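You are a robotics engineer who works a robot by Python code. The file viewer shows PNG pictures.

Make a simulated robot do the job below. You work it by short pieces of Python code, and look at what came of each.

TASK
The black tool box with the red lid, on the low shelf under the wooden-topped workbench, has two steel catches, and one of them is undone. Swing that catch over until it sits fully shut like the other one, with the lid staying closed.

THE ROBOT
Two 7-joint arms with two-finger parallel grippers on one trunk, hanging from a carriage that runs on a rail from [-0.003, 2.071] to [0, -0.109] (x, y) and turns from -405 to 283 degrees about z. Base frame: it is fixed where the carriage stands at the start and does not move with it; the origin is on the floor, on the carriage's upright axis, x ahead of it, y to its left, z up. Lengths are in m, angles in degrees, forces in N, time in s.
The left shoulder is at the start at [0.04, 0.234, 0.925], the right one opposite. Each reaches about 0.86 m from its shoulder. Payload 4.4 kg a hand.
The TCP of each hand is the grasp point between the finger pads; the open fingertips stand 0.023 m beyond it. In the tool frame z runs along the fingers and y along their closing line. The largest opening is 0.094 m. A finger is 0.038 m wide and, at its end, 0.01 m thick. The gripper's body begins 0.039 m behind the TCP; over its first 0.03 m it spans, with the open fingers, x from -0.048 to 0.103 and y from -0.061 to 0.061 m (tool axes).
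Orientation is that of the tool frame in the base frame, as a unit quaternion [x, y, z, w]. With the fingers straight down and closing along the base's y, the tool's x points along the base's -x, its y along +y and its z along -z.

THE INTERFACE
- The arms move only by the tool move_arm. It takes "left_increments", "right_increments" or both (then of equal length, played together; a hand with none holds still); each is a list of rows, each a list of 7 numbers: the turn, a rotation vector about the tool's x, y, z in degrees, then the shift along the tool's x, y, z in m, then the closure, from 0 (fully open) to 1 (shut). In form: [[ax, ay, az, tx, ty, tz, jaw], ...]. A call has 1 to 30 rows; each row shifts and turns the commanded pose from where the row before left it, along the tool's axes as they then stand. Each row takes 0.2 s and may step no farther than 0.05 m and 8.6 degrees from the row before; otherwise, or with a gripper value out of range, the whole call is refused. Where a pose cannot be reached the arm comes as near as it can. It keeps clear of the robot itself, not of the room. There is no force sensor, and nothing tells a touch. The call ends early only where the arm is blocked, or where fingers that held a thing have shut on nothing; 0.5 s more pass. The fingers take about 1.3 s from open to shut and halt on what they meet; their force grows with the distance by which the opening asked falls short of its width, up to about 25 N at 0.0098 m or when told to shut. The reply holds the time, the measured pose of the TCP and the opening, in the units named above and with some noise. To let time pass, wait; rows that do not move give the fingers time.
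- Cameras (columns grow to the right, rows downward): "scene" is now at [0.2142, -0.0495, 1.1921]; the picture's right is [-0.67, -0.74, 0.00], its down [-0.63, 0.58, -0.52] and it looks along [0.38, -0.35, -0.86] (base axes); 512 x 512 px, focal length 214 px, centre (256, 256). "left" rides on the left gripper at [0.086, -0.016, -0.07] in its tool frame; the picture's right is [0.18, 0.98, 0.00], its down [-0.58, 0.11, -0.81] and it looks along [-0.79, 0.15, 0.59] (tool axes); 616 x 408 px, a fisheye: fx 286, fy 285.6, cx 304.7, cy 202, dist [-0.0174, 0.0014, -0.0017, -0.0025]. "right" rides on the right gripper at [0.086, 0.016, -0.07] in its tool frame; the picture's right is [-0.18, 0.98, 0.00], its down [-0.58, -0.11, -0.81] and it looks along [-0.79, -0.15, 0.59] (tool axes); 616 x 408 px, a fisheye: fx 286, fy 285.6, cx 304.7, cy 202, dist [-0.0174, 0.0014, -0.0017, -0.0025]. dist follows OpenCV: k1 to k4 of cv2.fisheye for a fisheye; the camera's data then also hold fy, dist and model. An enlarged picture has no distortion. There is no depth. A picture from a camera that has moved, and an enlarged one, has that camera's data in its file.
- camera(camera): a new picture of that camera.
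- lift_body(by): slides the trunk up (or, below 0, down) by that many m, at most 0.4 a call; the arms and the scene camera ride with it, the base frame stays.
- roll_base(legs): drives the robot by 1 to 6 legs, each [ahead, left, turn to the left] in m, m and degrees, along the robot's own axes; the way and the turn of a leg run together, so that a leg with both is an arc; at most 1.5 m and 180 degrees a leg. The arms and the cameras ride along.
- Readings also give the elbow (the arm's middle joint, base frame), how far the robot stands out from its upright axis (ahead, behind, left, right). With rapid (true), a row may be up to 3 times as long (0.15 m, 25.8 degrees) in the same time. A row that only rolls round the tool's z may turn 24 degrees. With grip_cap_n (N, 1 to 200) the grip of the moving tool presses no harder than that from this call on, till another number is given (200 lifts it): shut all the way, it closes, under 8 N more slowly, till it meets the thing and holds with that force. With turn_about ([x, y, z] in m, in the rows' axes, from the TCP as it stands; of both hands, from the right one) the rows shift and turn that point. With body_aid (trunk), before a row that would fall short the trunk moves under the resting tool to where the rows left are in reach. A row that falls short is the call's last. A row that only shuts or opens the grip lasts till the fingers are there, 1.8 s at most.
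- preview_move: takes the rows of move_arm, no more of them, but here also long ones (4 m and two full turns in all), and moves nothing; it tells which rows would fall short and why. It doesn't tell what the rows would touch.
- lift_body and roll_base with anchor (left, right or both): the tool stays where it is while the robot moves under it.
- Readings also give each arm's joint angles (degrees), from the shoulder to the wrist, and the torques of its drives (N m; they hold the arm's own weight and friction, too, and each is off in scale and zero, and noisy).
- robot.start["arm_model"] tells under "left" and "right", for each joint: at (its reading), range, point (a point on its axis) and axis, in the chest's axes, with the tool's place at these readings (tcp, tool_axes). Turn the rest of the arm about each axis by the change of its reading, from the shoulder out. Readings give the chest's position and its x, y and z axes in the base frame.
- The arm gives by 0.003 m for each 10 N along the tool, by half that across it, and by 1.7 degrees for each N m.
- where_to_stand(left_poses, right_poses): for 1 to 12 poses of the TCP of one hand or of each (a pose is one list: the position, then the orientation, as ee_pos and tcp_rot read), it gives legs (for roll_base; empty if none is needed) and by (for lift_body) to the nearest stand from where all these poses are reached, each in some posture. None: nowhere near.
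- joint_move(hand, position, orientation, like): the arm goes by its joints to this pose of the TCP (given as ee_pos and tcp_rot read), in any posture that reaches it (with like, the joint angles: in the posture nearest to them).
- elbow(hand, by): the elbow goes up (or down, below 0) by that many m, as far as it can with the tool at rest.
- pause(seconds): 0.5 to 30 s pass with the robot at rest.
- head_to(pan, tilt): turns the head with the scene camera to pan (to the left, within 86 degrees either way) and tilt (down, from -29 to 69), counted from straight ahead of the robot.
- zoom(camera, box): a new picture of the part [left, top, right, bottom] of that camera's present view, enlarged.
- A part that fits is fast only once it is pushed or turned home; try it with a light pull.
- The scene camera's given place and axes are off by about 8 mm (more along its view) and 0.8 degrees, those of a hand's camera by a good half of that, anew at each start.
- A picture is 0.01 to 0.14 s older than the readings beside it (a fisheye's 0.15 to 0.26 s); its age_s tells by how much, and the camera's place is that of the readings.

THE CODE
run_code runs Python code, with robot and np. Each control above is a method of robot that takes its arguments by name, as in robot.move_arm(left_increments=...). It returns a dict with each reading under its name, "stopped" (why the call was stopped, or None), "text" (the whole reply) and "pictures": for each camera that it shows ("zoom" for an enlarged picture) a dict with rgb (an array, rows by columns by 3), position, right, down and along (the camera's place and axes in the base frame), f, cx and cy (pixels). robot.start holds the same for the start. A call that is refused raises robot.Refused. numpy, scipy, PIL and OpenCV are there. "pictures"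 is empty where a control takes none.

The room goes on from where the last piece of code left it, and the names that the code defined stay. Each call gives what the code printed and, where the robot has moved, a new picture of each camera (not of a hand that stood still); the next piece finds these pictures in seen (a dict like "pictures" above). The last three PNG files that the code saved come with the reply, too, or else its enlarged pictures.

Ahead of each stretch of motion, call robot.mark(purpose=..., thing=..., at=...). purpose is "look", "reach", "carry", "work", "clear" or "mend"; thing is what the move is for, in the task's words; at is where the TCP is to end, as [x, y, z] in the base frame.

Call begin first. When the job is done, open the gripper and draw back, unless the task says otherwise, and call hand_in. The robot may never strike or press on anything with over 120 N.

Request:
begin()

```text
The code runs in /workdir/runs/start0.
time_s: 0.0
left_ee_pos: [0.4757, 0.0748, 0.5643]
left_tcp_rot: [0.0, 1.0, 0.0, 0.0]
left_gripper_width: 0.094
left_joint angles: [29.9, 9.7, -38.7, 98.6, 28.0, -115.0, 44.4]
left_joint torques: [16.55, -2.43, 2.41, 6.45, 0.28, -0.29, -0.12]
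left_elbow: [0.2452, 0.2766, 0.6156]
right_ee_pos: [0.3856, -0.3435, 0.5188]
right_tcp_rot: [0.001, 1.0, -0.001, 0.0]
right_gripper_width: 0.0941
right_joint angles: [7.2, 47.7, -23.7, 113.5, 46.5, -95.8, 33.1]
right_joint torques: [8.47, 14.61, 4.59, 4.54, 0.13, -0.04, -0.02]
right_elbow: [0.0988, -0.5028, 0.6697]
trunk travel left (down, up): [-0.062, 0.708]
robot x, y, heading: [0.0013, -0.0009, 0.0]
stands out: [0.532, 0.094, 0.35, 0.587]
chest position: [-0.0006, -0.0006, 0.9263]
chest axes: [[1.0, 0.0, 0.0], [0.0, 1.0, 0.0], [0.0, 0.0, 1.0]]
head pan, tilt: [-42.4, 58.8]
at 0 s; pictures: scene, right, left
```

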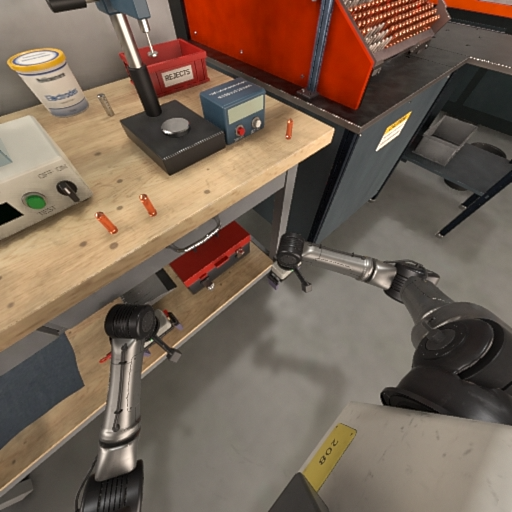

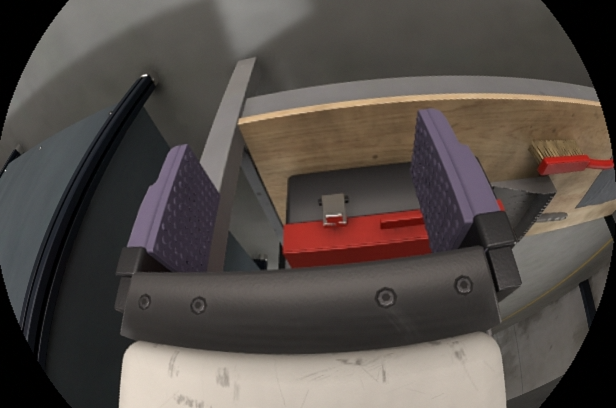

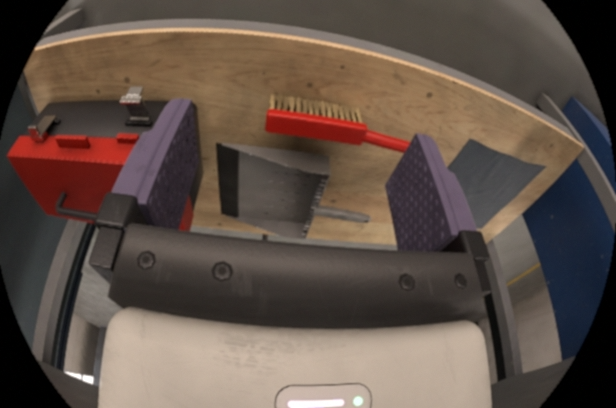

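```python
s=robot.start
print(s.keys())
for k,p in s['pictures'].items():
    print(k,{a:(b if a!='rgb' else b.shape) for a,b in p.items()})
print(s['arm_model'])
z1=robot.zoom(camera='scene',box=[165,210,265,310])
z2=robot.zoom(camera='left',box=[10,60,190,200])
z3=robot.zoom(camera='right',box=[280,160,400,260])
for z in (z1,z2,z3):
    print({a:(b if a!='rgb' else b.shape) for a,b in z['pictures']['zoom'].items()})
```

```text
dict_keys(['stopped', 'text', 'time_s', 'left_ee_pos', 'left_tcp_rot', 'left_gripper_width', 'left_joint angles', 'left_joint torques', 'left_elbow', 'right_ee_pos', 'right_tcp_rot', 'right_gripper_width', 'right_joint angles', 'right_joint torques', 'right_elbow', 'trunk travel left (down, up)', 'robot x, y, heading', 'stands out', 'chest position', 'chest axes', 'head pan, tilt', 'pictures', 'arm_model'])
scene {'position': array([ 0.2142, -0.0495,  1.1921]), 'right': array([-0.6747, -0.7381,  0.    ]), 'down': array([-0.6315,  0.5773, -0.5176]), 'along': array([ 0.382 , -0.3492, -0.8556]), 'f': 213.8, 'cx': 256.0, 'cy': 256.0, 'age_s': 0.037, 'rgb': (512, 512, 3)}
right {'position': array([ 0.3007, -0.328 ,  0.5898]), 'right': array([ 0.1847,  0.9828, -0.0017]), 'down': array([ 0.5811, -0.1078,  0.8066]), 'along': array([ 0.7926, -0.1499, -0.5911]), 'f': 286.0, 'cx': 304.7, 'cy': 202.0, 'fy': 285.6, 'dist': array([-0.0174,  0.0014, -0.0017, -0.0025]), 'model': 'fisheye', 'age_s': 0.231, 'rgb': (408, 616, 3)}
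left {'position': array([0.3896, 0.0575, 0.6328]), 'right': array([-1.837e-01,  9.830e-01, -5.000e-04]), 'down': array([0.5814, 0.1091, 0.8063]), 'along': array([ 0.7926,  0.1479, -0.5916]), 'f': 286.0, 'cx': 304.7, 'cy': 202.0, 'fy': 285.6, 'dist': array([-0.0174,  0.0014, -0.0017, -0.0025]), 'model': 'fisheye', 'age_s': 0.172, 'rgb': (408, 616, 3)}
{'left': {'at': [29.9, 9.72, -38.68, 98.63, 28.02, -114.99, 44.42], 'range': [[-66.0, 170.0], [-23.0, 147.0], [-147.0, 147.0], [2.0, 144.0], [-164.0, 164.0], [-115.0, 115.0], [-172.0, 172.0]], 'point': [[0.04, 0.1614, 0.0], [0.04, 0.2344, 0.0], [0.0952, 0.2533, -0.096], [0.2468, 0.2783, -0.3107], [0.3328, 0.2146, -0.2917], [0.4761, 0.0741, -0.1982], [0.4761, 0.0741, -0.2532]], 'axis': [[0.0, -1.0, 0.0], [0.8669, 0.0, 0.4984], [-0.4913, -0.1688, 0.8545], [-0.4762, -0.7694, -0.4258], [-0.6474, 0.6344, -0.4224], [-0.6999, -0.7142, 0.0001], [0.0001, 0.0, 1.0]], 'slides': [False, False, False, False, False, False, False], 'tcp': [0.4761, 0.0741, -0.3602], 'tool_axes': [[-1.0, 0.0001, 0.0001], [0.0001, 1.0, 0.0], [-0.0001, 0.0, -1.0]]}, 'right': {'at': [7.17, 47.7, -23.73, 113.52, 46.47, -95.78, 33.09], 'range': [[-66.0, 170.0], [-23.0, 147.0], [-147.0, 147.0], [2.0, 144.0], [-164.0, 164.0], [-115.0, 115.0], [-172.0, 172.0]], 'point': [[0.04, -0.1614, 0.0], [0.04, -0.2343, 0.0], [0.0494, -0.3174, -0.075], [0.101, -0.5028, -0.2557], [0.202, -0.4641, -0.2667], [0.3865, -0.3437, -0.2444], [0.3865, -0.3438, -0.2994]], 'axis': [[0.0, -1.0, 0.0], [-0.9922, 0.0, -0.1248], [0.084, -0.7396, -0.6678], [0.3148, -0.6162, 0.722], [0.8333, 0.5436, 0.1005], [0.5462, -0.8376, 0.001], [0.0004, -0.0009, -1.0]], 'slides': [False, False, False, False, False, False, False], 'tcp': [0.3865, -0.3439, -0.4064], 'tool_axes': [[-1.0, -0.0003, -0.0004], [-0.0003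, 1.0, -0.0009], [0.0004, -0.0009, -1.0]]}}
{'position': array([ 0.2142, -0.0495,  1.1921]), 'right': array([-0.6747, -0.7381,  0.    ]), 'down': array([-0.6315,  0.5773, -0.5176]), 'along': array([ 0.382 , -0.3492, -0.8556]), 'f': 1094.7, 'cx': 465.9, 'cy': 235.5, 'age_s': 0.037, 'rgb': (512, 512, 3)}
{'position': array([0.3896, 0.0575, 0.6328]), 'right': array([-1.837e-01,  9.830e-01, -5.000e-04]), 'down': array([0.5814, 0.1091, 0.8063]), 'along': array([ 0.7926,  0.1479, -0.5916]), 'f': 288.2, 'cx': 618.0, 'cy': 618.0, 'age_s': 0.172, 'rgb': (616, 616, 3)}
{'position': array([ 0.3007, -0.328 ,  0.5898]), 'right': array([ 0.1847,  0.9828, -0.0017]), 'down': array([ 0.5811, -0.1078,  0.8066]), 'along': array([ 0.7926, -0.1499, -0.5911]), 'f': 1399.7, 'cx': 122.5, 'cy': 265.5, 'age_s': 0.231, 'rgb': (616, 616, 3)}
at 0 s; pictures: 002_zoom.png, 003_zoom.png, 004_zoom.png
```

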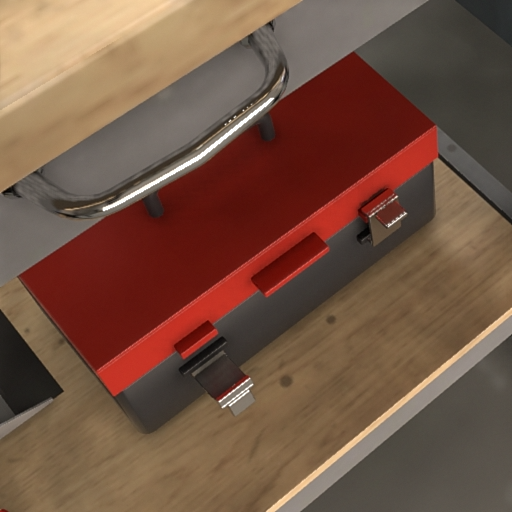

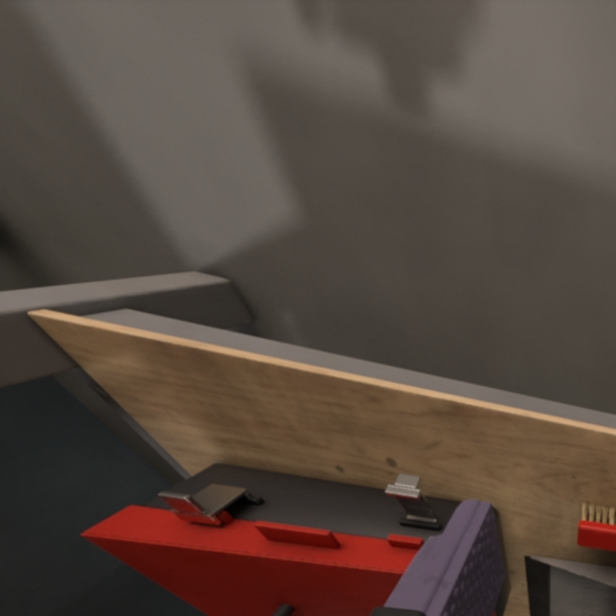

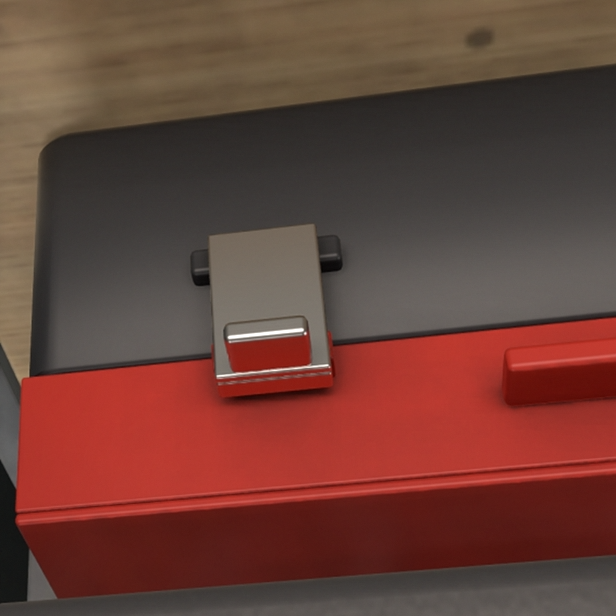

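```python
from PIL import Image
Z={}
def zz(name,cam,box):
    z=robot.zoom(camera=cam,box=box)['pictures']['zoom']; Z[name]=z
    print(name,{a:(b if a!='rgb' else b.shape) for a,b in z.items()})
    return z
Z['s1']=z1['pictures']['zoom'];Z['l1']=z2['pictures']['zoom'];Z['r1']=z3['pictures']['zoom']
zz('s2','scene',[188,262,228,302])
zz('s3','scene',[220,232,260,272])
zz('l2','left',[105,75,165,150])
```

```text
s2 {'position': array([ 0.2142, -0.0495,  1.1921]), 'right': array([-0.6747, -0.7381,  0.    ]), 'down': array([-0.6315,  0.5773, -0.5176]), 'along': array([ 0.382 , -0.3492, -0.8556]), 'f': 2736.7, 'cx': 870.4, 'cy': -76.8, 'age_s': 0.037, 'rgb': (512, 512, 3)}
s3 {'position': array([ 0.2142, -0.0495,  1.1921]), 'right': array([-0.6747, -0.7381,  0.    ]), 'down': array([-0.6315,  0.5773, -0.5176]), 'along': array([ 0.382 , -0.3492, -0.8556]), 'f': 2736.7, 'cx': 460.8, 'cy': 307.2, 'age_s': 0.037, 'rgb': (512, 512, 3)}
l2 {'position': array([0.3896, 0.0575, 0.6328]), 'right': array([-1.837e-01,  9.830e-01, -5.000e-04]), 'down': array([0.5814, 0.1091, 0.8063]), 'along': array([ 0.7926,  0.1479, -0.5916]), 'f': 1552.7, 'cx': 1456.2, 'cy': 928.5, 'age_s': 0.172, 'rgb': (616, 616, 3)}
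at 0 s; pictures: 005_zoom.png, 006_zoom.png, 007_zoom.png
```

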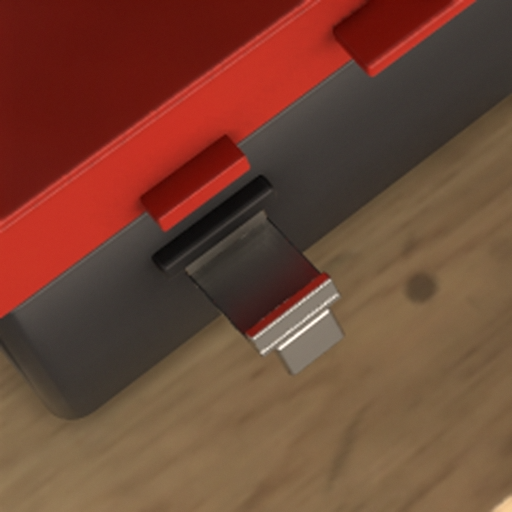

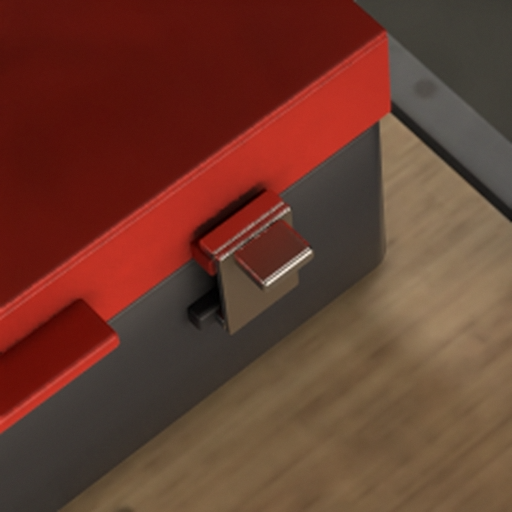

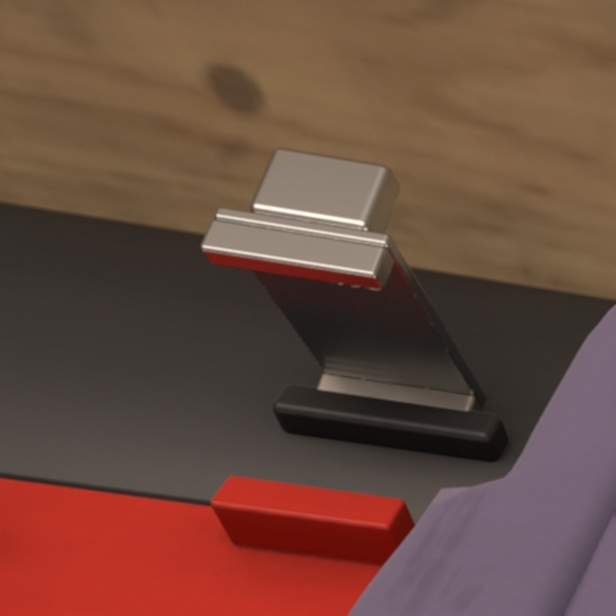

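```python
def ray(p,u,v):
    d=p['along']+p['right']*(u-p['cx'])/p['f']+p['down']*(v-p['cy'])/p.get('fy',p['f'])
    return np.array(p['position']),d/np.linalg.norm(d)
def tri(obs):
    A=np.zeros((3,3));b=np.zeros(3);R=[]
    for n,u,v in obs:
        o,d=ray(Z[n],u,v);M=np.eye(3)-np.outer(d,d);A+=M;b+=M@o;R.append((o,M))
    x=np.linalg.solve(A,b)
    return x.round(4),[round(float(np.linalg.norm(M@(x-o))),4) for o,M in R]
F={
'lid top FR':[('s3',387,34),('l1',83,535),('r1',17,518)],
'lid top FR lr':[('l1',83,535),('r1',17,518)],
'lid bot FR':[('s3',390,112),('l1',130,506),('r1',24,378)],
'lid bot FR lr':[('l1',130,506),('r1',24,378)],
'keeper botR':[('s2',250,168),('l2',231,477)],
'keeper topR':[('s2',246,155),('l2',213,503)],
'keeper topL':[('s2',160,220),('l2',388,528)],
'keeper backR':[('s2',226,135),('l2',238,545)],
'tab R':[('s2',343,337),('l2',278,150)],
'tab L':[('s2',293,374),('l2',388,168)],
'hook R':[('s2',331,279),('l2',204,247)],
'hook L':[('s2',252,339),('l2',377,274)],
'plate end R':[('s2',339,295),('l2',218,212)],
'plate end L':[('s2',262,355),('l2',387,238)],
'hingeblock R':[('s2',272,187),('l2',276,406)],
'hingeblock L':[('s2',163,268),('l2',492,438)],
'plate base R':[('s2',263,212),('l2',320,385)],
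'plate base L':[('s2',187,269),('l2',472,408)],
'knot':[('s2',421,287),('l2',234,88)],
'shut tab R':[('s3',311,251),('r1',228,335)],
'shut tab L':[('s3',265,285),('r1',306,328)],
'shut plate botL':[('s3',230,334),('r1',314,225)],
'shut plate botR':[('s3',298,283),('r1',209,235)],
'shut plate topL':[('s3',218,260),('r1',331,368)],
'shut plate topR':[('s3',290,208),('r1',217,377)],
'knot2':[('s1',331,320),('r1',480,38),('l1',339,469)],
}
for k,o in F.items(): print(k,*tri(o))
```

```text
lid top FR [ 0.6677 -0.4294  0.4017] [0.0017, 0.0043, 0.0028]
lid top FR lr [ 0.6652 -0.4281  0.4023] [0.0034, 0.0034]
lid bot FR [ 0.667  -0.4293  0.3536] [0.0022, 0.0045, 0.0025]
lid bot FR lr [ 0.664  -0.4278  0.3546] [0.0033, 0.0033]
keeper botR [ 0.6619 -0.1732  0.3433] [0.0026, 0.0026]
keeper topR [ 0.6628 -0.1739  0.3513] [0.0024, 0.0024]
keeper topL [ 0.6631 -0.1382  0.3509] [0.002, 0.002]
keeper backR [ 0.6737 -0.1731  0.352 ] [0.002, 0.002]
tab R [ 0.6125 -0.1658  0.2918] [0.0032, 0.0032]
tab L [ 0.6144 -0.145   0.2888] [0.0033, 0.0033]
hook R [ 0.6206 -0.1722  0.3189] [0.003, 0.003]
hook L [ 0.6222 -0.1394  0.3166] [0.003, 0.003]
plate end R [ 0.6177 -0.1718  0.3104] [0.0032, 0.0032]
plate end L [ 0.6187 -0.1393  0.3082] [0.0031, 0.0031]
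hingeblock R [ 0.6675 -0.1792  0.311 ] [0.0028, 0.0028]
hingeblock L [ 0.6702 -0.1329  0.3074] [0.0023, 0.0023]
plate base R [ 0.6659 -0.1722  0.3028] [0.0027, 0.0027]
plate base L [ 0.6681 -0.1396  0.2998] [0.0022, 0.0022]
knot [ 0.6335 -0.2067  0.2361] [0.0033, 0.0033]
shut tab R [ 0.6341 -0.3609  0.3701] [0.0005, 0.0005]
shut tab L [ 0.6337 -0.339   0.3709] [0.0009, 0.0009]
shut plate botL [ 0.6521 -0.3338  0.3205] [0.0005, 0.0005]
shut plate botR [ 0.6524 -0.3671  0.3196] [0.0006, 0.0006]
shut plate topL [ 0.6518 -0.333   0.3735] [0.0004, 0.0004]
shut plate topR [ 0.6517 -0.3663  0.3728] [0.0004, 0.0004]
knot2 [ 0.65   -0.273   0.2487] [0.0029, 0.0019, 0.0043]
at 0 s; pictures: none, as the robot has not moved
```

```python
zz('rfR','right',[390,90,530,270])
zz('rfL','right',[110,125,250,290])
zz('s4','scene',[150,150,350,350])
```

```text
rfR {'position': array([ 0.3007, -0.328 ,  0.5898]), 'right': array([ 0.1847,  0.9828, -0.0017]), 'down': array([ 0.5811, -0.1078,  0.8066]), 'along': array([ 0.7926, -0.1499, -0.5911]), 'f': 706.2, 'cx': -194.1, 'cy': 391.0, 'age_s': 0.231, 'rgb': (616, 616, 3)}
rfL {'position': array([ 0.3007, -0.328 ,  0.5898]), 'right': array([ 0.1847,  0.9828, -0.0017]), 'down': array([ 0.5811, -0.1078,  0.8066]), 'along': array([ 0.7926, -0.1499, -0.5911]), 'f': 851.4, 'cx': 755.2, 'cy': 285.6, 'age_s': 0.231, 'rgb': (616, 616, 3)}
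s4 {'position': array([ 0.2142, -0.0495,  1.1921]), 'right': array([-0.6747, -0.7381,  0.    ]), 'down': array([-0.6315,  0.5773, -0.5176]), 'along': array([ 0.382 , -0.3492, -0.8556]), 'f': 547.3, 'cx': 271.4, 'cy': 271.4, 'age_s': 0.037, 'rgb': (512, 512, 3)}
at 0 s; pictures: 008_zoom.png, 009_zoom.png, 010_zoom.png
```

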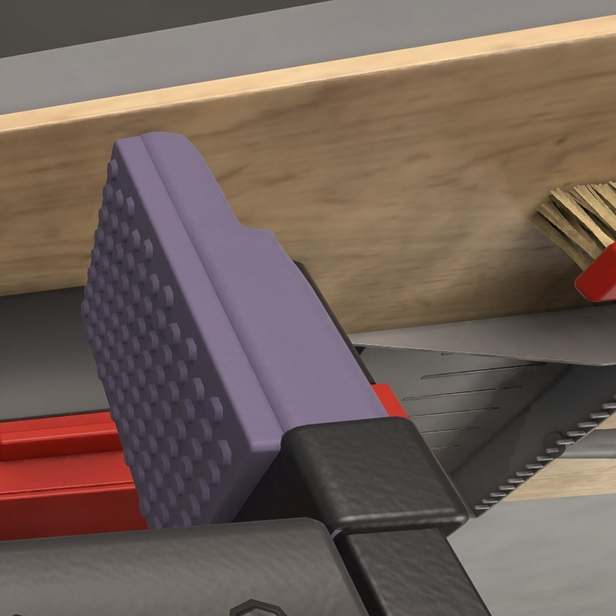

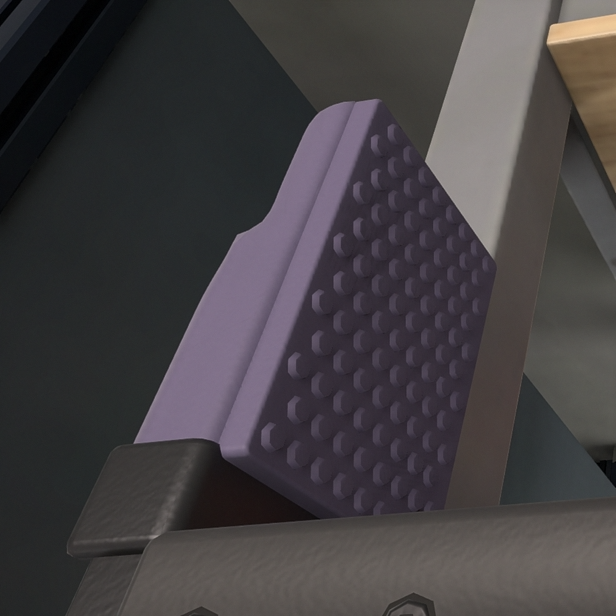

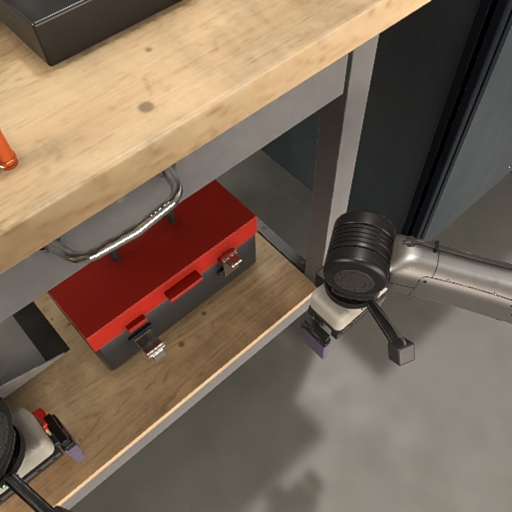

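```python
from scipy.spatial.transform import Rotation as Rot
from scipy.optimize import least_squares
def plane(n,u,v,ax,val):
    o,d=ray(Z[n],u,v);return (o+d*(val-o[ax])/d[ax]).round(4)
pR=np.array(s['right_ee_pos']);RR=Rot.from_quat(s['right_tcp_rot']).as_matrix()
def toolpl(n,u,v,y):
    o,d=ray(Z[n],u,v);o=RR.T@(o-pR);d=RR.T@d;return (o+d*(y-o[1])/d[1]).round(4)
for uv in [(116,140),(82,305),(252,450)]: print('R',toolpl('rfR',*uv,0.0478))
for uv in [(381,100),(496,264),(246,455)]: print('L',toolpl('rfL',*uv,-0.0478))
print('shelf corner',tri([('rfL',549,45),('l1',30,315)]), tri([('rfL',549,45),('l1',30,315),('s4',315,288)]))
for uv in [(267,511),(511,308)]: print(plane('s1',*uv,2,0.25))
for uv in [(0,133),(615,36)]: print(plane('rfR',*uv,2,0.25))
print('lid TL',plane('s1',97,372,2,0.402),'TR',plane('s1',437,126,2,0.402),'BL',plane('s1',20,276,2,0.402),'BR',plane('s1',355,52,2,0.402))
for x in (0.5,0.53,0.56):
    print(x,'bench top edge',plane('s4',0,238,0,x),plane('s4',380,0,0,x),'low',plane('s4',0,272,0,x),plane('s4',428,0,0,x))
print('leg top',plane('s4',377,38,0,0.56),'apron',plane('s4',343,93,0,0.57),'handle',plane('s4',130,238,0,0.53))
zz('s5','scene',[260,262,300,302])
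zz('s6','scene',[155,302,195,342])
zz('l3','left',[15,100,75,160])
```

```text
R [0.0176 0.0478 0.0176]
R [-0.0184  0.0478  0.0188]
R [ 0.0178  0.0478 -0.0343]
L [ 0.0185 -0.0478  0.016 ]
L [-0.0176 -0.0478  0.0158]
L [ 0.0184 -0.0478 -0.0351]
shelf corner (array([ 0.5422, -0.4765,  0.2459]), [0.0031, 0.0031]) (array([ 0.5449, -0.4756,  0.2458]), [0.0024, 0.0053, 0.0053])
[ 0.5445 -0.1162  0.25  ]
[ 0.5449 -0.4109  0.25  ]
[ 0.5427 -0.2668  0.25  ]
[0.543  0.0226 0.25  ]
lid TL [ 0.6698 -0.074   0.402 ] TR [ 0.6693 -0.4303  0.402 ] BL [ 0.7864 -0.0741  0.402 ] BR [ 0.7858 -0.431   0.402 ]
0.5 bench top edge [ 0.5    -0.0565  0.8802] [ 0.5    -0.4477  0.8871] low [ 0.5    -0.0425  0.8503] [ 0.5    -0.5314  0.8512]
0.53 bench top edge [ 0.53   -0.0572  0.8475] [ 0.53   -0.4895  0.8551] low [ 0.53   -0.0418  0.8144] [ 0.53   -0.582   0.8154]
0.56 bench top edge [ 0.56   -0.0579  0.8147] [ 0.56   -0.5312  0.8231] low [ 0.56   -0.0411  0.7785] [ 0.56   -0.6326  0.7796]
leg top [ 0.56   -0.5391  0.7708] apron [ 0.57   -0.501   0.7029] handle [ 0.53   -0.1524  0.7546]
s5 {'position': array([ 0.2142, -0.0495,  1.1921]), 'right': array([-0.6747, -0.7381,  0.    ]), 'down': array([-0.6315,  0.5773, -0.5176]), 'along': array([ 0.382 , -0.3492, -0.8556]), 'f': 2736.7, 'cx': -51.2, 'cy': -76.8, 'age_s': 0.037, 'rgb': (512, 512, 3)}
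s6 {'position': array([ 0.2142, -0.0495,  1.1921]), 'right': array([-0.6747, -0.7381,  0.    ]), 'down': array([-0.6315,  0.5773, -0.5176]), 'along': array([ 0.382 , -0.3492, -0.8556]), 'f': 2736.7, 'cx': 1292.8, 'cy': -588.8, 'age_s': 0.037, 'rgb': (512, 512, 3)}
l3 {'position': array([0.3896, 0.0575, 0.6328]), 'right': array([-1.837e-01,  9.830e-01, -5.000e-04]), 'down': array([0.5814, 0.1091, 0.8063]), 'along': array([ 0.7926,  0.1479, -0.5916]), 'f': 763.8, 'cx': 1432.0, 'cy': 635.1, 'age_s': 0.172, 'rgb': (616, 616, 3)}
at 0 s; pictures: 011_zoom.png, 012_zoom.png, 013_zoom.png
```

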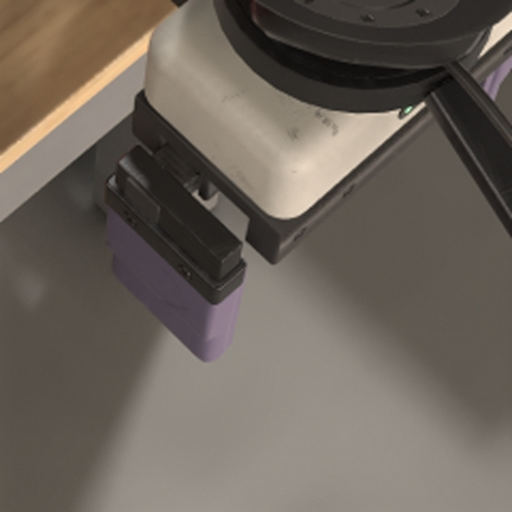

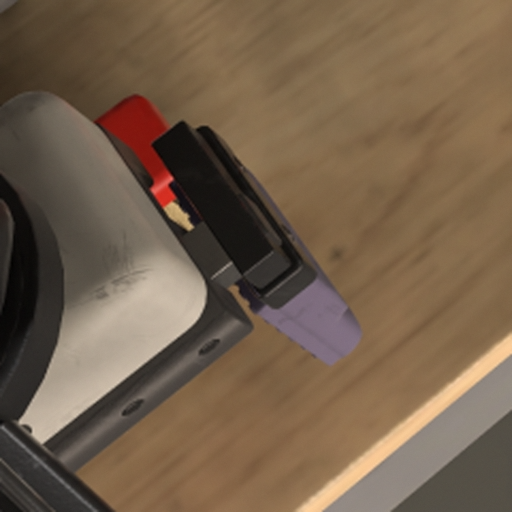

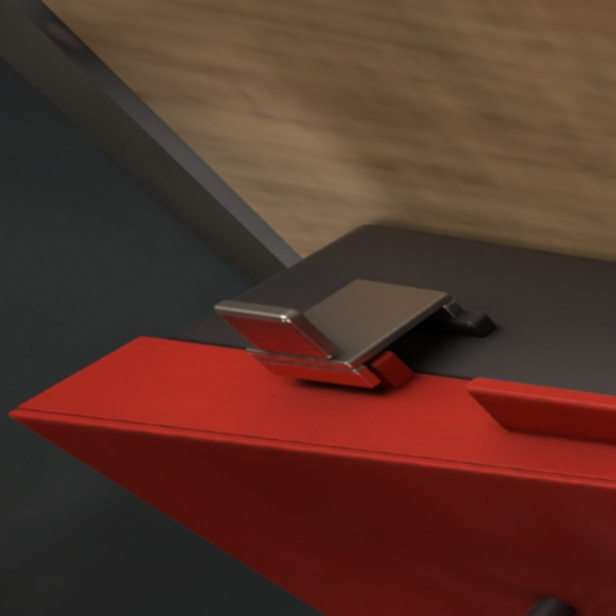

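```python
zz('lfR','left',[370,120,500,270])
zz('lfL','left',[85,85,225,245])
zz('r2','right',[310,185,360,235])
```

```text
lfR {'position': array([0.3896, 0.0575, 0.6328]), 'right': array([-1.837e-01,  9.830e-01, -5.000e-04]), 'down': array([0.5814, 0.1091, 0.8063]), 'along': array([ 0.7926,  0.1479, -0.5916]), 'f': 941.1, 'cx': -204.2, 'cy': 338.6, 'age_s': 0.172, 'rgb': (616, 616, 3)}
lfL {'position': array([0.3896, 0.0575, 0.6328]), 'right': array([-1.837e-01,  9.830e-01, -5.000e-04]), 'down': array([0.5814, 0.1091, 0.8063]), 'along': array([ 0.7926,  0.1479, -0.5916]), 'f': 783.3, 'cx': 841.5, 'cy': 455.9, 'age_s': 0.172, 'rgb': (616, 616, 3)}
r2 {'position': array([ 0.3007, -0.328 ,  0.5898]), 'right': array([ 0.1847,  0.9828, -0.0017]), 'down': array([ 0.5811, -0.1078,  0.8066]), 'along': array([ 0.7926, -0.1499, -0.5911]), 'f': 2297.9, 'cx': 60.4, 'cy': 242.5, 'age_s': 0.231, 'rgb': (616, 616, 3)}
at 0 s; pictures: 014_zoom.png, 015_zoom.png, 016_zoom.png
```

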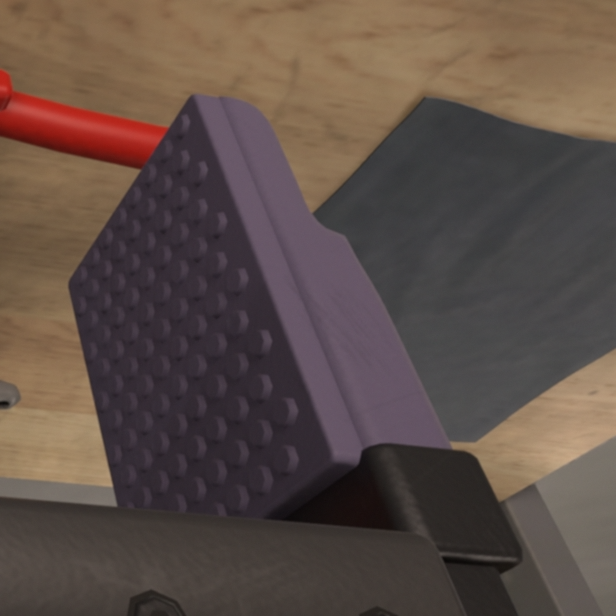

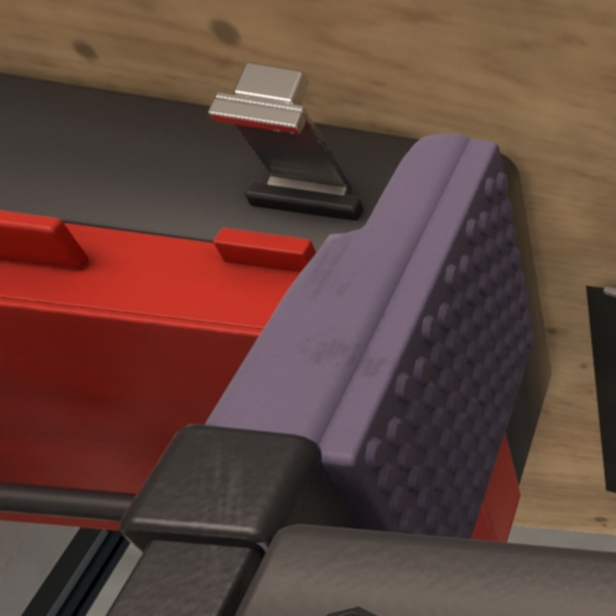

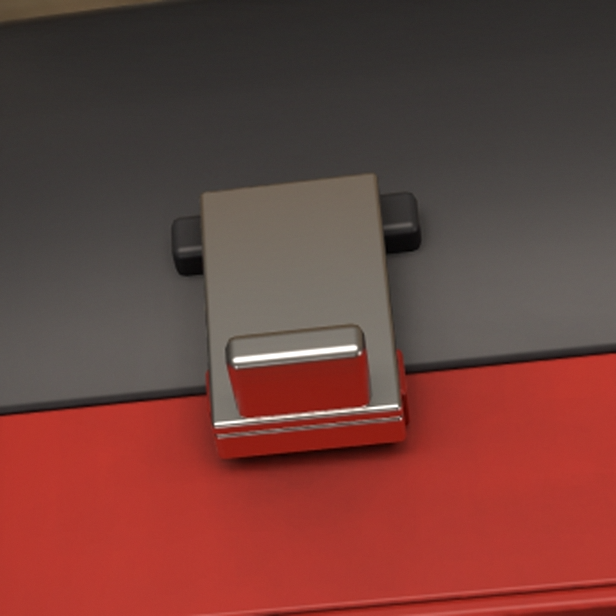

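```python
pL=np.array(s['left_ee_pos']);RL=Rot.from_quat(s['left_tcp_rot']).as_matrix()
def toolplL(n,u,v,y):
    o,d=ray(Z[n],u,v);o=RL.T@(o-pL);d=RL.T@d;return (o+d*(y-o[1])/d[1]).round(4)
for uv in [(193,96),(69,285),(335,463)]: print('R',toolplL('lfR',*uv,0.0478))
for uv in [(498,145),(531,342),(353,465)]: print('L',toolplL('lfL',*uv,-0.0478))
print(RR.T@(Z['r1']['position']-pR),RL.T@(Z['l1']['position']-pL))
F={
'lid top FR':[('s3',387,34),('l3',10,414),('r1',17,518)],
'lid bot FR':[('s3',390,112),('l3',138,337),('r1',24,378)],
'keeper botR':[('s2',250,168),('l2',231,477)],
'keeper topR':[('s2',246,155),('l2',213,503)],
'keeper topL':[('s2',160,220),('l2',388,528)],
'keeper backR':[('s2',226,135),('l2',238,545)],
'tab R':[('s2',343,337),('l2',278,150)],
'tab L':[('s2',293,374),('l2',388,168)],
'hook R':[('s2',331,279),('l2',204,247)],
'hook L':[('s2',252,339),('l2',377,274)],
'plate end R':[('s2',339,295),('l2',218,212)],
'plate end L':[('s2',262,355),('l2',387,238)],
'hingeblock R':[('s2',272,187),('l2',276,406)],
'hingeblock L':[('s2',163,268),('l2',492,438)],
'plate base R':[('s2',263,212),('l2',320,385)],
'plate base L':[('s2',187,269),('l2',472,408)],
'knot':[('s2',421,287),('l2',234,88)],
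'shut tab R':[('s3',311,251),('r1',228,335),('l3',217,308)],
'shut tab L':[('s3',265,285),('r1',306,328),('l3',289,319)],
'shut plate botL':[('s3',230,334),('r1',314,225),('l3',448,293)],
'shut plate botR':[('s3',298,283),('r1',209,235),('l3',356,279)],
'shut plate topL':[('s3',218,260),('r1',331,368),('l3',347,364)],
'shut plate topR':[('s3',290,208),('r1',217,377),('l3',247,349)],
'knot2':[('s1',331,320),('r1',480,38),('lfL',84,49)],
'lip topR':[('s3',118,337),('r1',505,366),('l3',468,390)],
'lip topL':[('s2',370,70),('lfL',54,232)],
'shelf corner':[('rfL',549,45),('l1',30,315)],
}
def cray(n,u,v,c):
    p=Z[n];k='slr'.index(n[0]);e=c[6*k:6*k+6]
    B=np.stack([p['right'],p['down'],p['along']],1)
    d=B@Rot.from_rotvec(e[3:]).apply([(u-p['cx'])/p['f'],(v-p['cy'])/p['f'],1])
    return p['position']+B@e[:3],d/np.linalg.norm(d)
def ctri(obs,c):
    A=np.zeros((3,3));b=np.zeros(3);R=[]
    for n,u,v in obs:
        o,d=cray(n,u,v,c);M=np.eye(3)-np.outer(d,d);A+=M;b+=M@o;R.append((o,M))
    x=np.linalg.solve(A,b);return x,np.concatenate([M@(x-o) for o,M in R])
K=[('rfR',116,140,pR,RR,1,1,0),('rfR',82,305,pR,RR,-1,1,0),('rfR',252,450,pR,RR,1,1,1),
('rfL',381,100,pR,RR,1,-1,0),('rfL',496,264,pR,RR,-1,-1,0),('rfL',246,455,pR,RR,1,-1,1),
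('lfR',193,96,pL,RL,1,1,0),('lfR',69,285,pL,RL,-1,1,0),('lfR',335,463,pL,RL,1,1,1),
('lfL',498,145,pL,RL,1,-1,0),('lfL',531,342,pL,RL,-1,-1,0),('lfL',353,465,pL,RL,1,-1,1),
('s6',331,366,pL,RL,1,-1,0)]
def res(c):
    r=[];X={}
    for k,o in F.items():
        X[k],e=ctri(o,c);r+=list(e/0.0007)
    w,h,zt,zb=c[18:22]
    for n,u,v,p,R,sx,sy,b in K:
        o,d=cray(n,u,v,c);x=p+R@np.array([sx*w,sy*h,zb if b else zt]);r+=list((np.eye(3)-np.outer(d,d))@(x-o)/0.001)
    r+=[(w-0.0187)/0.0005,(h-0.048)/0.001,(zt-0.022)/0.0015]
    for k,(sp,sa) in enumerate([(0.006,0.6),(0.0035,0.35),(0.0035,0.35)]):
        r+=list(c[6*k:6*k+3]/sp)+list(c[6*k+3:6*k+6]/np.radians(sa))
    r+=[(X['knot'][2]-X['shelf corner'][2])/0.0015,(X['knot'][2]-X['knot2'][2])/0.0015,(X['lip topR'][2]-X['lip topL'][2])/0.0015]
    return np.array(r)
sol=least_squares(res,np.r_[np.zeros(18),0.019,0.048,0.022,-0.03]);C=sol.x
print(sol.cost,C[:18].reshape(3,6).round(4),C[18:])
for k,o in F.items():
    x,e=ctri(o,C);print(k,x.round(4),np.abs(e).max().round(4))
```

```text
R [0.0173 0.0478 0.0289]
R [-0.0215  0.0478  0.0287]
R [ 0.0175  0.0478 -0.025 ]
L [ 0.0261 -0.0478  0.0166]
L [-0.0063 -0.0478  0.0154]
L [ 0.026  -0.0478 -0.0302]
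[ 0.08493069  0.01518814 -0.07103069] [ 0.0861 -0.0173 -0.0685]
11.623755507141079 [[ 0.0024  0.0036 -0.0091 -0.0025 -0.0012 -0.0011]
 [ 0.0023  0.0036 -0.0007  0.0013  0.0004  0.0005]
 [-0.0002 -0.0038  0.0013  0.0025  0.0047  0.0003]] [ 0.0184655   0.04846199  0.02227819 -0.02985794]
lid top FR [ 0.6646 -0.4265  0.4012] 0.0003
lid bot FR [ 0.6639 -0.4262  0.3531] 0.0002
keeper botR [ 0.6533 -0.1654  0.3532] 0.0
keeper topR [ 0.6543 -0.1662  0.361 ] 0.0001
keeper topL [ 0.6535 -0.1305  0.362 ] 0.0002
keeper backR [ 0.6649 -0.1653  0.3617] 0.0003
tab R [ 0.6045 -0.1581  0.3027] 0.0
tab L [ 0.6058 -0.1373  0.3009] 0.0002
hook R [ 0.6128 -0.1646  0.3291] 0.0
hook L [ 0.6133 -0.1317  0.3284] 0.0001
plate end R [ 0.6099 -0.1642  0.3207] 0.0001
plate end L [ 0.6099 -0.1316  0.3203] 0.0002
hingeblock R [ 0.6586 -0.1713  0.3217] 0.0001
hingeblock L [ 0.6596 -0.125   0.3204] 0.0001
plate base R [ 0.6568 -0.1642  0.3141] 0.0001
plate base L [ 0.6577 -0.1317  0.3128] 0.0002
knot [ 0.6257 -0.1988  0.247 ] 0.0001
shut tab R [ 0.6296 -0.3582  0.3676] 0.0002
shut tab L [ 0.6299 -0.3365  0.3676] 0.0003
shut plate botL [ 0.6482 -0.3311  0.3169] 0.0003
shut plate botR [ 0.6477 -0.3642  0.3171] 0.0002
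shut plate topL [ 0.6479 -0.3305  0.3698] 0.0004
shut plate topR [ 0.6478 -0.3638  0.3691] 0.0004
knot2 [ 0.6471 -0.27    0.2476] 0.0001
lip topR [ 0.6442 -0.2823  0.3773] 0.0006
lip topL [ 0.6438 -0.2132  0.378 ] 0.0007
shelf corner [ 0.5408 -0.4738  0.2464] 0.0
at 0 s; pictures: none, as the robot has not moved
```

```python
def Rp(p):
    p=np.radians(p);z=np.array([np.cos(p),0,-np.sin(p)]);y=np.array([0,1.,0]);return Rot.from_matrix(np.stack([np.cross(y,z),y,z],1))
def rows(p0,R0,poses):
    out=[]
    for p,R,j in poses:
        out.append(list(map(float,np.r_[np.degrees((R0.inv()*R).as_rotvec()),R0.inv().apply(np.array(p)-p0),j])));p0,R0=np.array(p),R
    return out
PITCH=35;RW=Rp(PITCH);YC=-0.148
def tcp_from_T(x,z): return np.array([x,YC,z])-RW.apply([-0.019,0,0.023])
cp,cR=pR.copy(),Rot.from_quat(s['right_tcp_rot'])
W1=np.array([0.535,-0.172,0.315])
N=14;app=[]
for i in range(1,N+1):
    t=i/N;e=t*t*(3-2*t)
    ctrl=np.array([0.45,-0.24,0.385])
    p=(1-e)**2*cp+2*e*(1-e)*ctrl+e*e*W1
    app.append((p,cR*Rot.from_rotvec(e*(cR.inv()*RW).as_rotvec()),min(1,t*1.3)))
H=np.array([0.660,0.320])
arc=[]
for a in np.linspace(112,34,7):
    P=H+0.054*np.array([-np.sin(np.radians(a)),np.cos(np.radians(a))])+0.01*np.array([0.819,-0.574])
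    arc.append((tcp_from_T(*P),RW,1))
print([a[0].round(3) for a in arc])
rr=rows(cp,cR,app+arc);print(np.round(rr,3))
print(robot.preview_move(right_increments=rr)['text'])
```

```text
[array([ 0.588, -0.148,  0.292]), array([ 0.585, -0.148,  0.303]), array([ 0.585, -0.148,  0.316]), array([ 0.587, -0.148,  0.328]), array([ 0.592, -0.148,  0.339]), array([ 0.599, -0.148,  0.349]), array([ 0.608, -0.148,  0.357])]
[[-2.000e-03 -8.020e-01 -1.000e-03 -2.000e-03  3.000e-03  4.000e-03
   9.300e-02]
 [-7.000e-03 -2.245e+00 -2.000e-03 -5.000e-03  8.000e-03  1.100e-02
   1.860e-01]
 [-1.000e-02 -3.448e+00 -3.000e-03 -7.000e-03  1.300e-02  1.600e-02
   2.790e-01]
 [-1.300e-02 -4.410e+00 -4.000e-03 -9.000e-03  1.600e-02  2.100e-02
   3.710e-01]
 [-1.500e-02 -5.131e+00 -5.000e-03 -9.000e-03  1.800e-02  2.400e-02
   4.640e-01]
 [-1.600e-02 -5.612e+00 -5.000e-03 -8.000e-03  1.900e-02  2.600e-02
   5.570e-01]
 [-1.700e-02 -5.853e+00 -5.000e-03 -6.000e-03  1.900e-02  2.700e-02
   6.500e-01]
 [-1.700e-02 -5.853e+00 -5.000e-03 -5.000e-03  1.800e-02  2.600e-02
   7.430e-01]
 [-1.600e-02 -5.612e+00 -5.000e-03 -3.000e-03  1.600e-02  2.400e-02
   8.360e-01]
 [-1.500e-02 -5.131e+00 -5.000e-03 -2.000e-03  1.400e-02  2.200e-02
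   9.290e-01]
 [-1.300e-02 -4.410e+00 -4.000e-03 -0.000e+00  1.200e-02  1.800e-02
   1.000e+00]
 [-1.000e-02 -3.448e+00 -3.000e-03  0.000e+00  9.000e-03  1.400e-02
   1.000e+00]
 [-7.000e-03 -2.245e+00 -2.000e-03  0.000e+00  6.000e-03  9.000e-03
   1.000e+00]
 [-2.000e-03 -8.020e-01 -1.000e-03  0.000e+00  2.000e-03  3.000e-03
   1.000e+00]
 [ 0.000e+00  0.000e+00  0.000e+00 -1.200e-02  2.400e-02  5.700e-02
   1.000e+00]
 [ 0.000e+00  0.000e+00  0.000e+00 -8.000e-03  0.000e+00 -9.000e-03
   1.000e+00]
 [ 0.000e+00  0.000e+00  0.000e+00 -1.000e-02  0.000e+00 -7.000e-03
   1.000e+00]
 [ 0.000e+00  0.000e+00  0.000e+00 -1.100e-02  0.000e+00 -5.000e-03
   1.000e+00]
 [ 0.000e+00  0.000e+00  0.000e+00 -1.200e-02  0.000e+00 -2.000e-03
   1.000e+00]
 [ 0.000e+00  0.000e+00  0.000e+00 -1.200e-02  0.000e+00  0.000e+00
   1.000e+00]
 [ 0.000e+00  0.000e+00  0.000e+00 -1.200e-02  0.000e+00  3.000e-03
   1.000e+00]]
every row is in reach
at 0 s; pictures: scene
```

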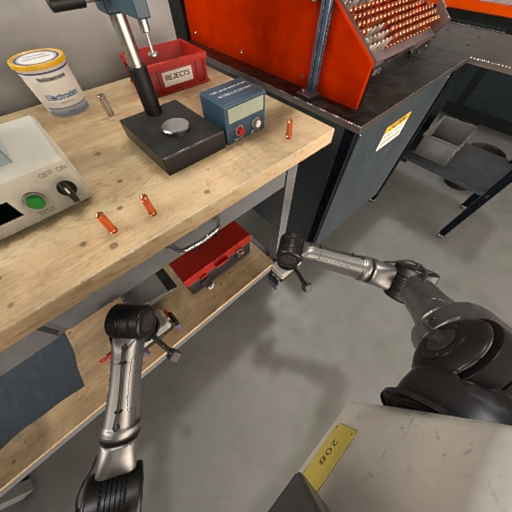

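```python
robot.mark(purpose='reach',thing='the undone steel catch of the tool box',at=list(map(float,W1)))
def go(poses):
    global cp,cR
    r=robot.move_arm(right_increments=rows(cp,cR,poses));cp,cR=np.array(poses[-1][0]),poses[-1][1]
    print(r['text']);print('cmd',cp.round(4),cR.as_quat().round(3));return r
r=go(app)
zz('s7','scene',[165,210,265,310])
zz('l4','left',[70,45,190,165])
```

```text
time_s: 3.2
left_ee_pos: [0.4758, 0.0747, 0.5643]
left_tcp_rot: [0.0, 1.0, 0.0, 0.0]
left_gripper_width: 0.094
left_joint angles: [29.9, 9.7, -38.7, 98.6, 28.0, -115.0, 44.4]
left_joint torques: [16.69, -2.47, 2.55, 6.47, 0.31, -0.3, -0.13]
left_elbow: [0.2452, 0.2766, 0.6156]
right_ee_pos: [0.5327, -0.1737, 0.3154]
right_tcp_rot: [-0.001, 0.888, 0.001, 0.461]
right_gripper_width: 0.0003
right_joint angles: [8.6, 5.5, -22.3, 61.8, -37.1, -20.3, 54.9]
right_joint torques: [9.64, -0.48, 0.93, 6.38, -0.03, 0.39, -0.04]
right_elbow: [0.1246, -0.2623, 0.5619]
right joints allow a turn about the tool's z of: [110.0, -320.0]
trunk travel left (down, up): [-0.062, 0.708]
robot x, y, heading: [0.0013, -0.0009, 0.0]
stands out: [0.564, 0.094, 0.35, 0.33]
chest position: [-0.0005, -0.0007, 0.9263]
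chest axes: [[1.0, 0.0, 0.0], [0.0, 1.0, -0.0001], [0.0, 0.0001, 1.0]]
head pan, tilt: [-42.4, 58.8]
cmd [ 0.535 -0.172  0.315] [-0.     0.887  0.     0.462]
s7 {'position': array([ 0.2142, -0.0496,  1.1921]), 'right': array([-0.6747, -0.7381,  0.    ]), 'down': array([-0.6315,  0.5773, -0.5177]), 'along': array([ 0.3821, -0.3493, -0.8556]), 'f': 1094.7, 'cx': 465.9, 'cy': 235.5, 'age_s': 0.028, 'rgb': (512, 512, 3)}
l4 {'position': array([0.3897, 0.0573, 0.6328]), 'right': array([-1.837e-01,  9.830e-01, -5.000e-04]), 'down': array([0.5813, 0.1091, 0.8063]), 'along': array([ 0.7926,  0.1478, -0.5915]), 'f': 691.5, 'cx': 911.7, 'cy': 661.1, 'age_s': 0.195, 'rgb': (616, 616, 3)}
at 3 s; pictures: scene, right, 020_zoom.png, 021_zoom.png
```

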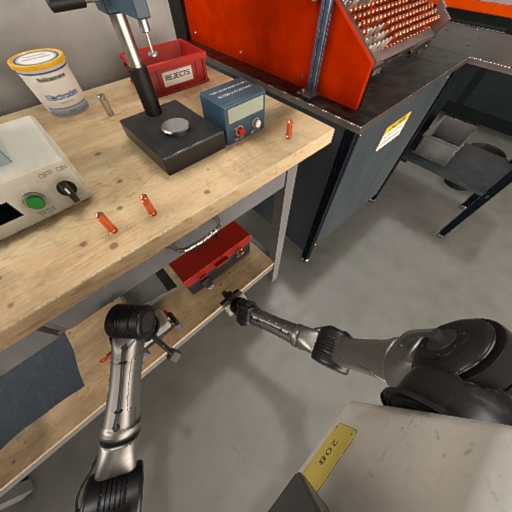

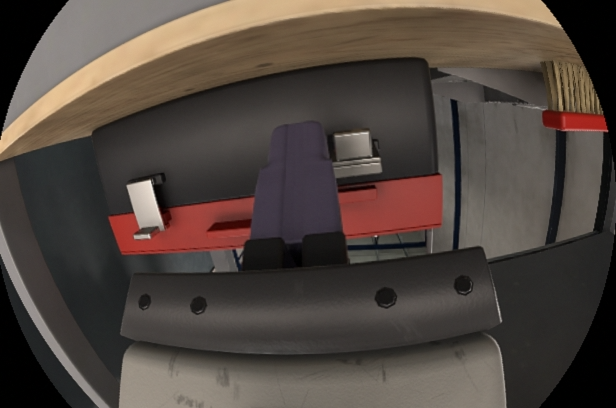

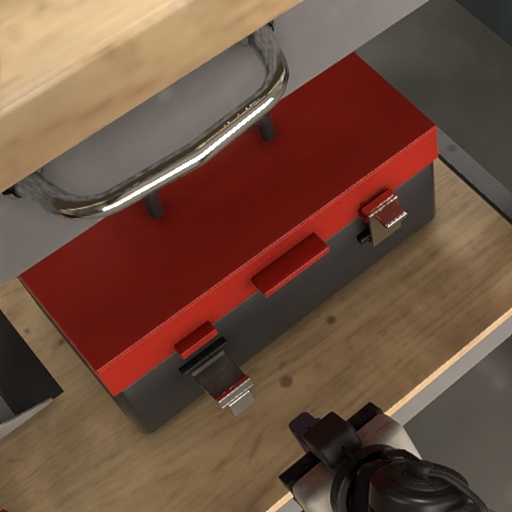

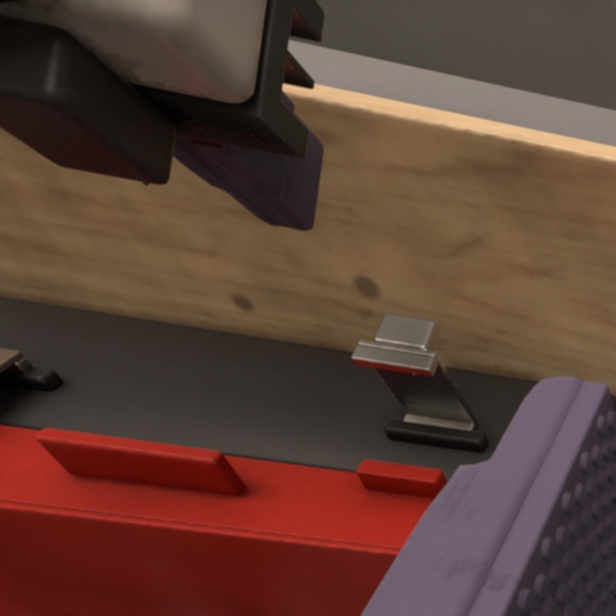

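```python
from PIL import ImageDraw
def proj(n,x,c=None):
    c=C if c is None else c
    p=Z[n];k='slr'.index(n[0]);e=c[6*k:6*k+6];B=np.stack([p['right'],p['down'],p['along']],1)
    q=Rot.from_rotvec(e[3:]).inv().apply(B.T@(np.array(x)-p['position']-B@e[:3]))
    return np.array([p['cx']+p['f']*q[0]/q[2],p['cy']+p['f']*q[1]/q[2]])
X={k:ctri(o,C)[0] for k,o in F.items()}
zz('r3','right',[310,115,410,215])
zz('r4','right',[105,160,195,250])
zz('s8','scene',[190,265,240,315])
for k in ['tab R','tab L','hook L','plate end L','keeper topL']: print(k,proj('r3',X[k]).round())
for k in ['shut tab R','shut tab L','shut plate botL','shut plate topL']: print(k,proj('r4',X[k]).round())
pm=np.array(r['right_ee_pos']);Rm=Rot.from_quat(r['right_tcp_rot'])
for sx in (-1,1):
    T=pm+Rm.apply([0.019*sx,0,0.023]);print(T.round(4),proj('l4',T).round(),proj('s8',T).round())
```

```text
r3 {'position': array([ 0.4268, -0.157 ,  0.2862]), 'right': array([0.1021, 0.9829, 0.1534]), 'down': array([-0.3238, -0.113 ,  0.9394]), 'along': array([ 0.9406, -0.1456,  0.3067]), 'f': 1611.4, 'cx': -30.2, 'cy': 536.2, 'age_s': 0.222, 'rgb': (616, 616, 3)}
r4 {'position': array([ 0.4268, -0.157 ,  0.2862]), 'right': array([0.1021, 0.9829, 0.1534]), 'down': array([-0.3238, -0.113 ,  0.9394]), 'along': array([ 0.9406, -0.1456,  0.3067]), 'f': 1349.6, 'cx': 1162.0, 'cy': 289.9, 'age_s': 0.222, 'rgb': (616, 616, 3)}
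s8 {'position': array([ 0.2142, -0.0496,  1.1921]), 'right': array([-0.6747, -0.7381,  0.    ]), 'down': array([-0.6315,  0.5773, -0.5177]), 'along': array([ 0.3821, -0.3493, -0.8556]), 'f': 2189.4, 'cx': 675.8, 'cy': -92.2, 'age_s': 0.028, 'rgb': (512, 512, 3)}
tab R [148. 181.]
tab L [344. 134.]
hook L [406. 366.]
plate end L [407. 301.]
keeper topL [387. 530.]
shut tab R [242. 501.]
shut tab L [352. 489.]
shut plate botL [352. 185.]
shut plate topL [446. 453.]
[ 0.5624 -0.1736  0.3177] [289. 227.] [336. 271.]
[ 0.5406 -0.1737  0.2866] [301. 139.] [377. 333.]
at 3 s; pictures: 023_zoom.png, 024_zoom.png, 025_zoom.png
```

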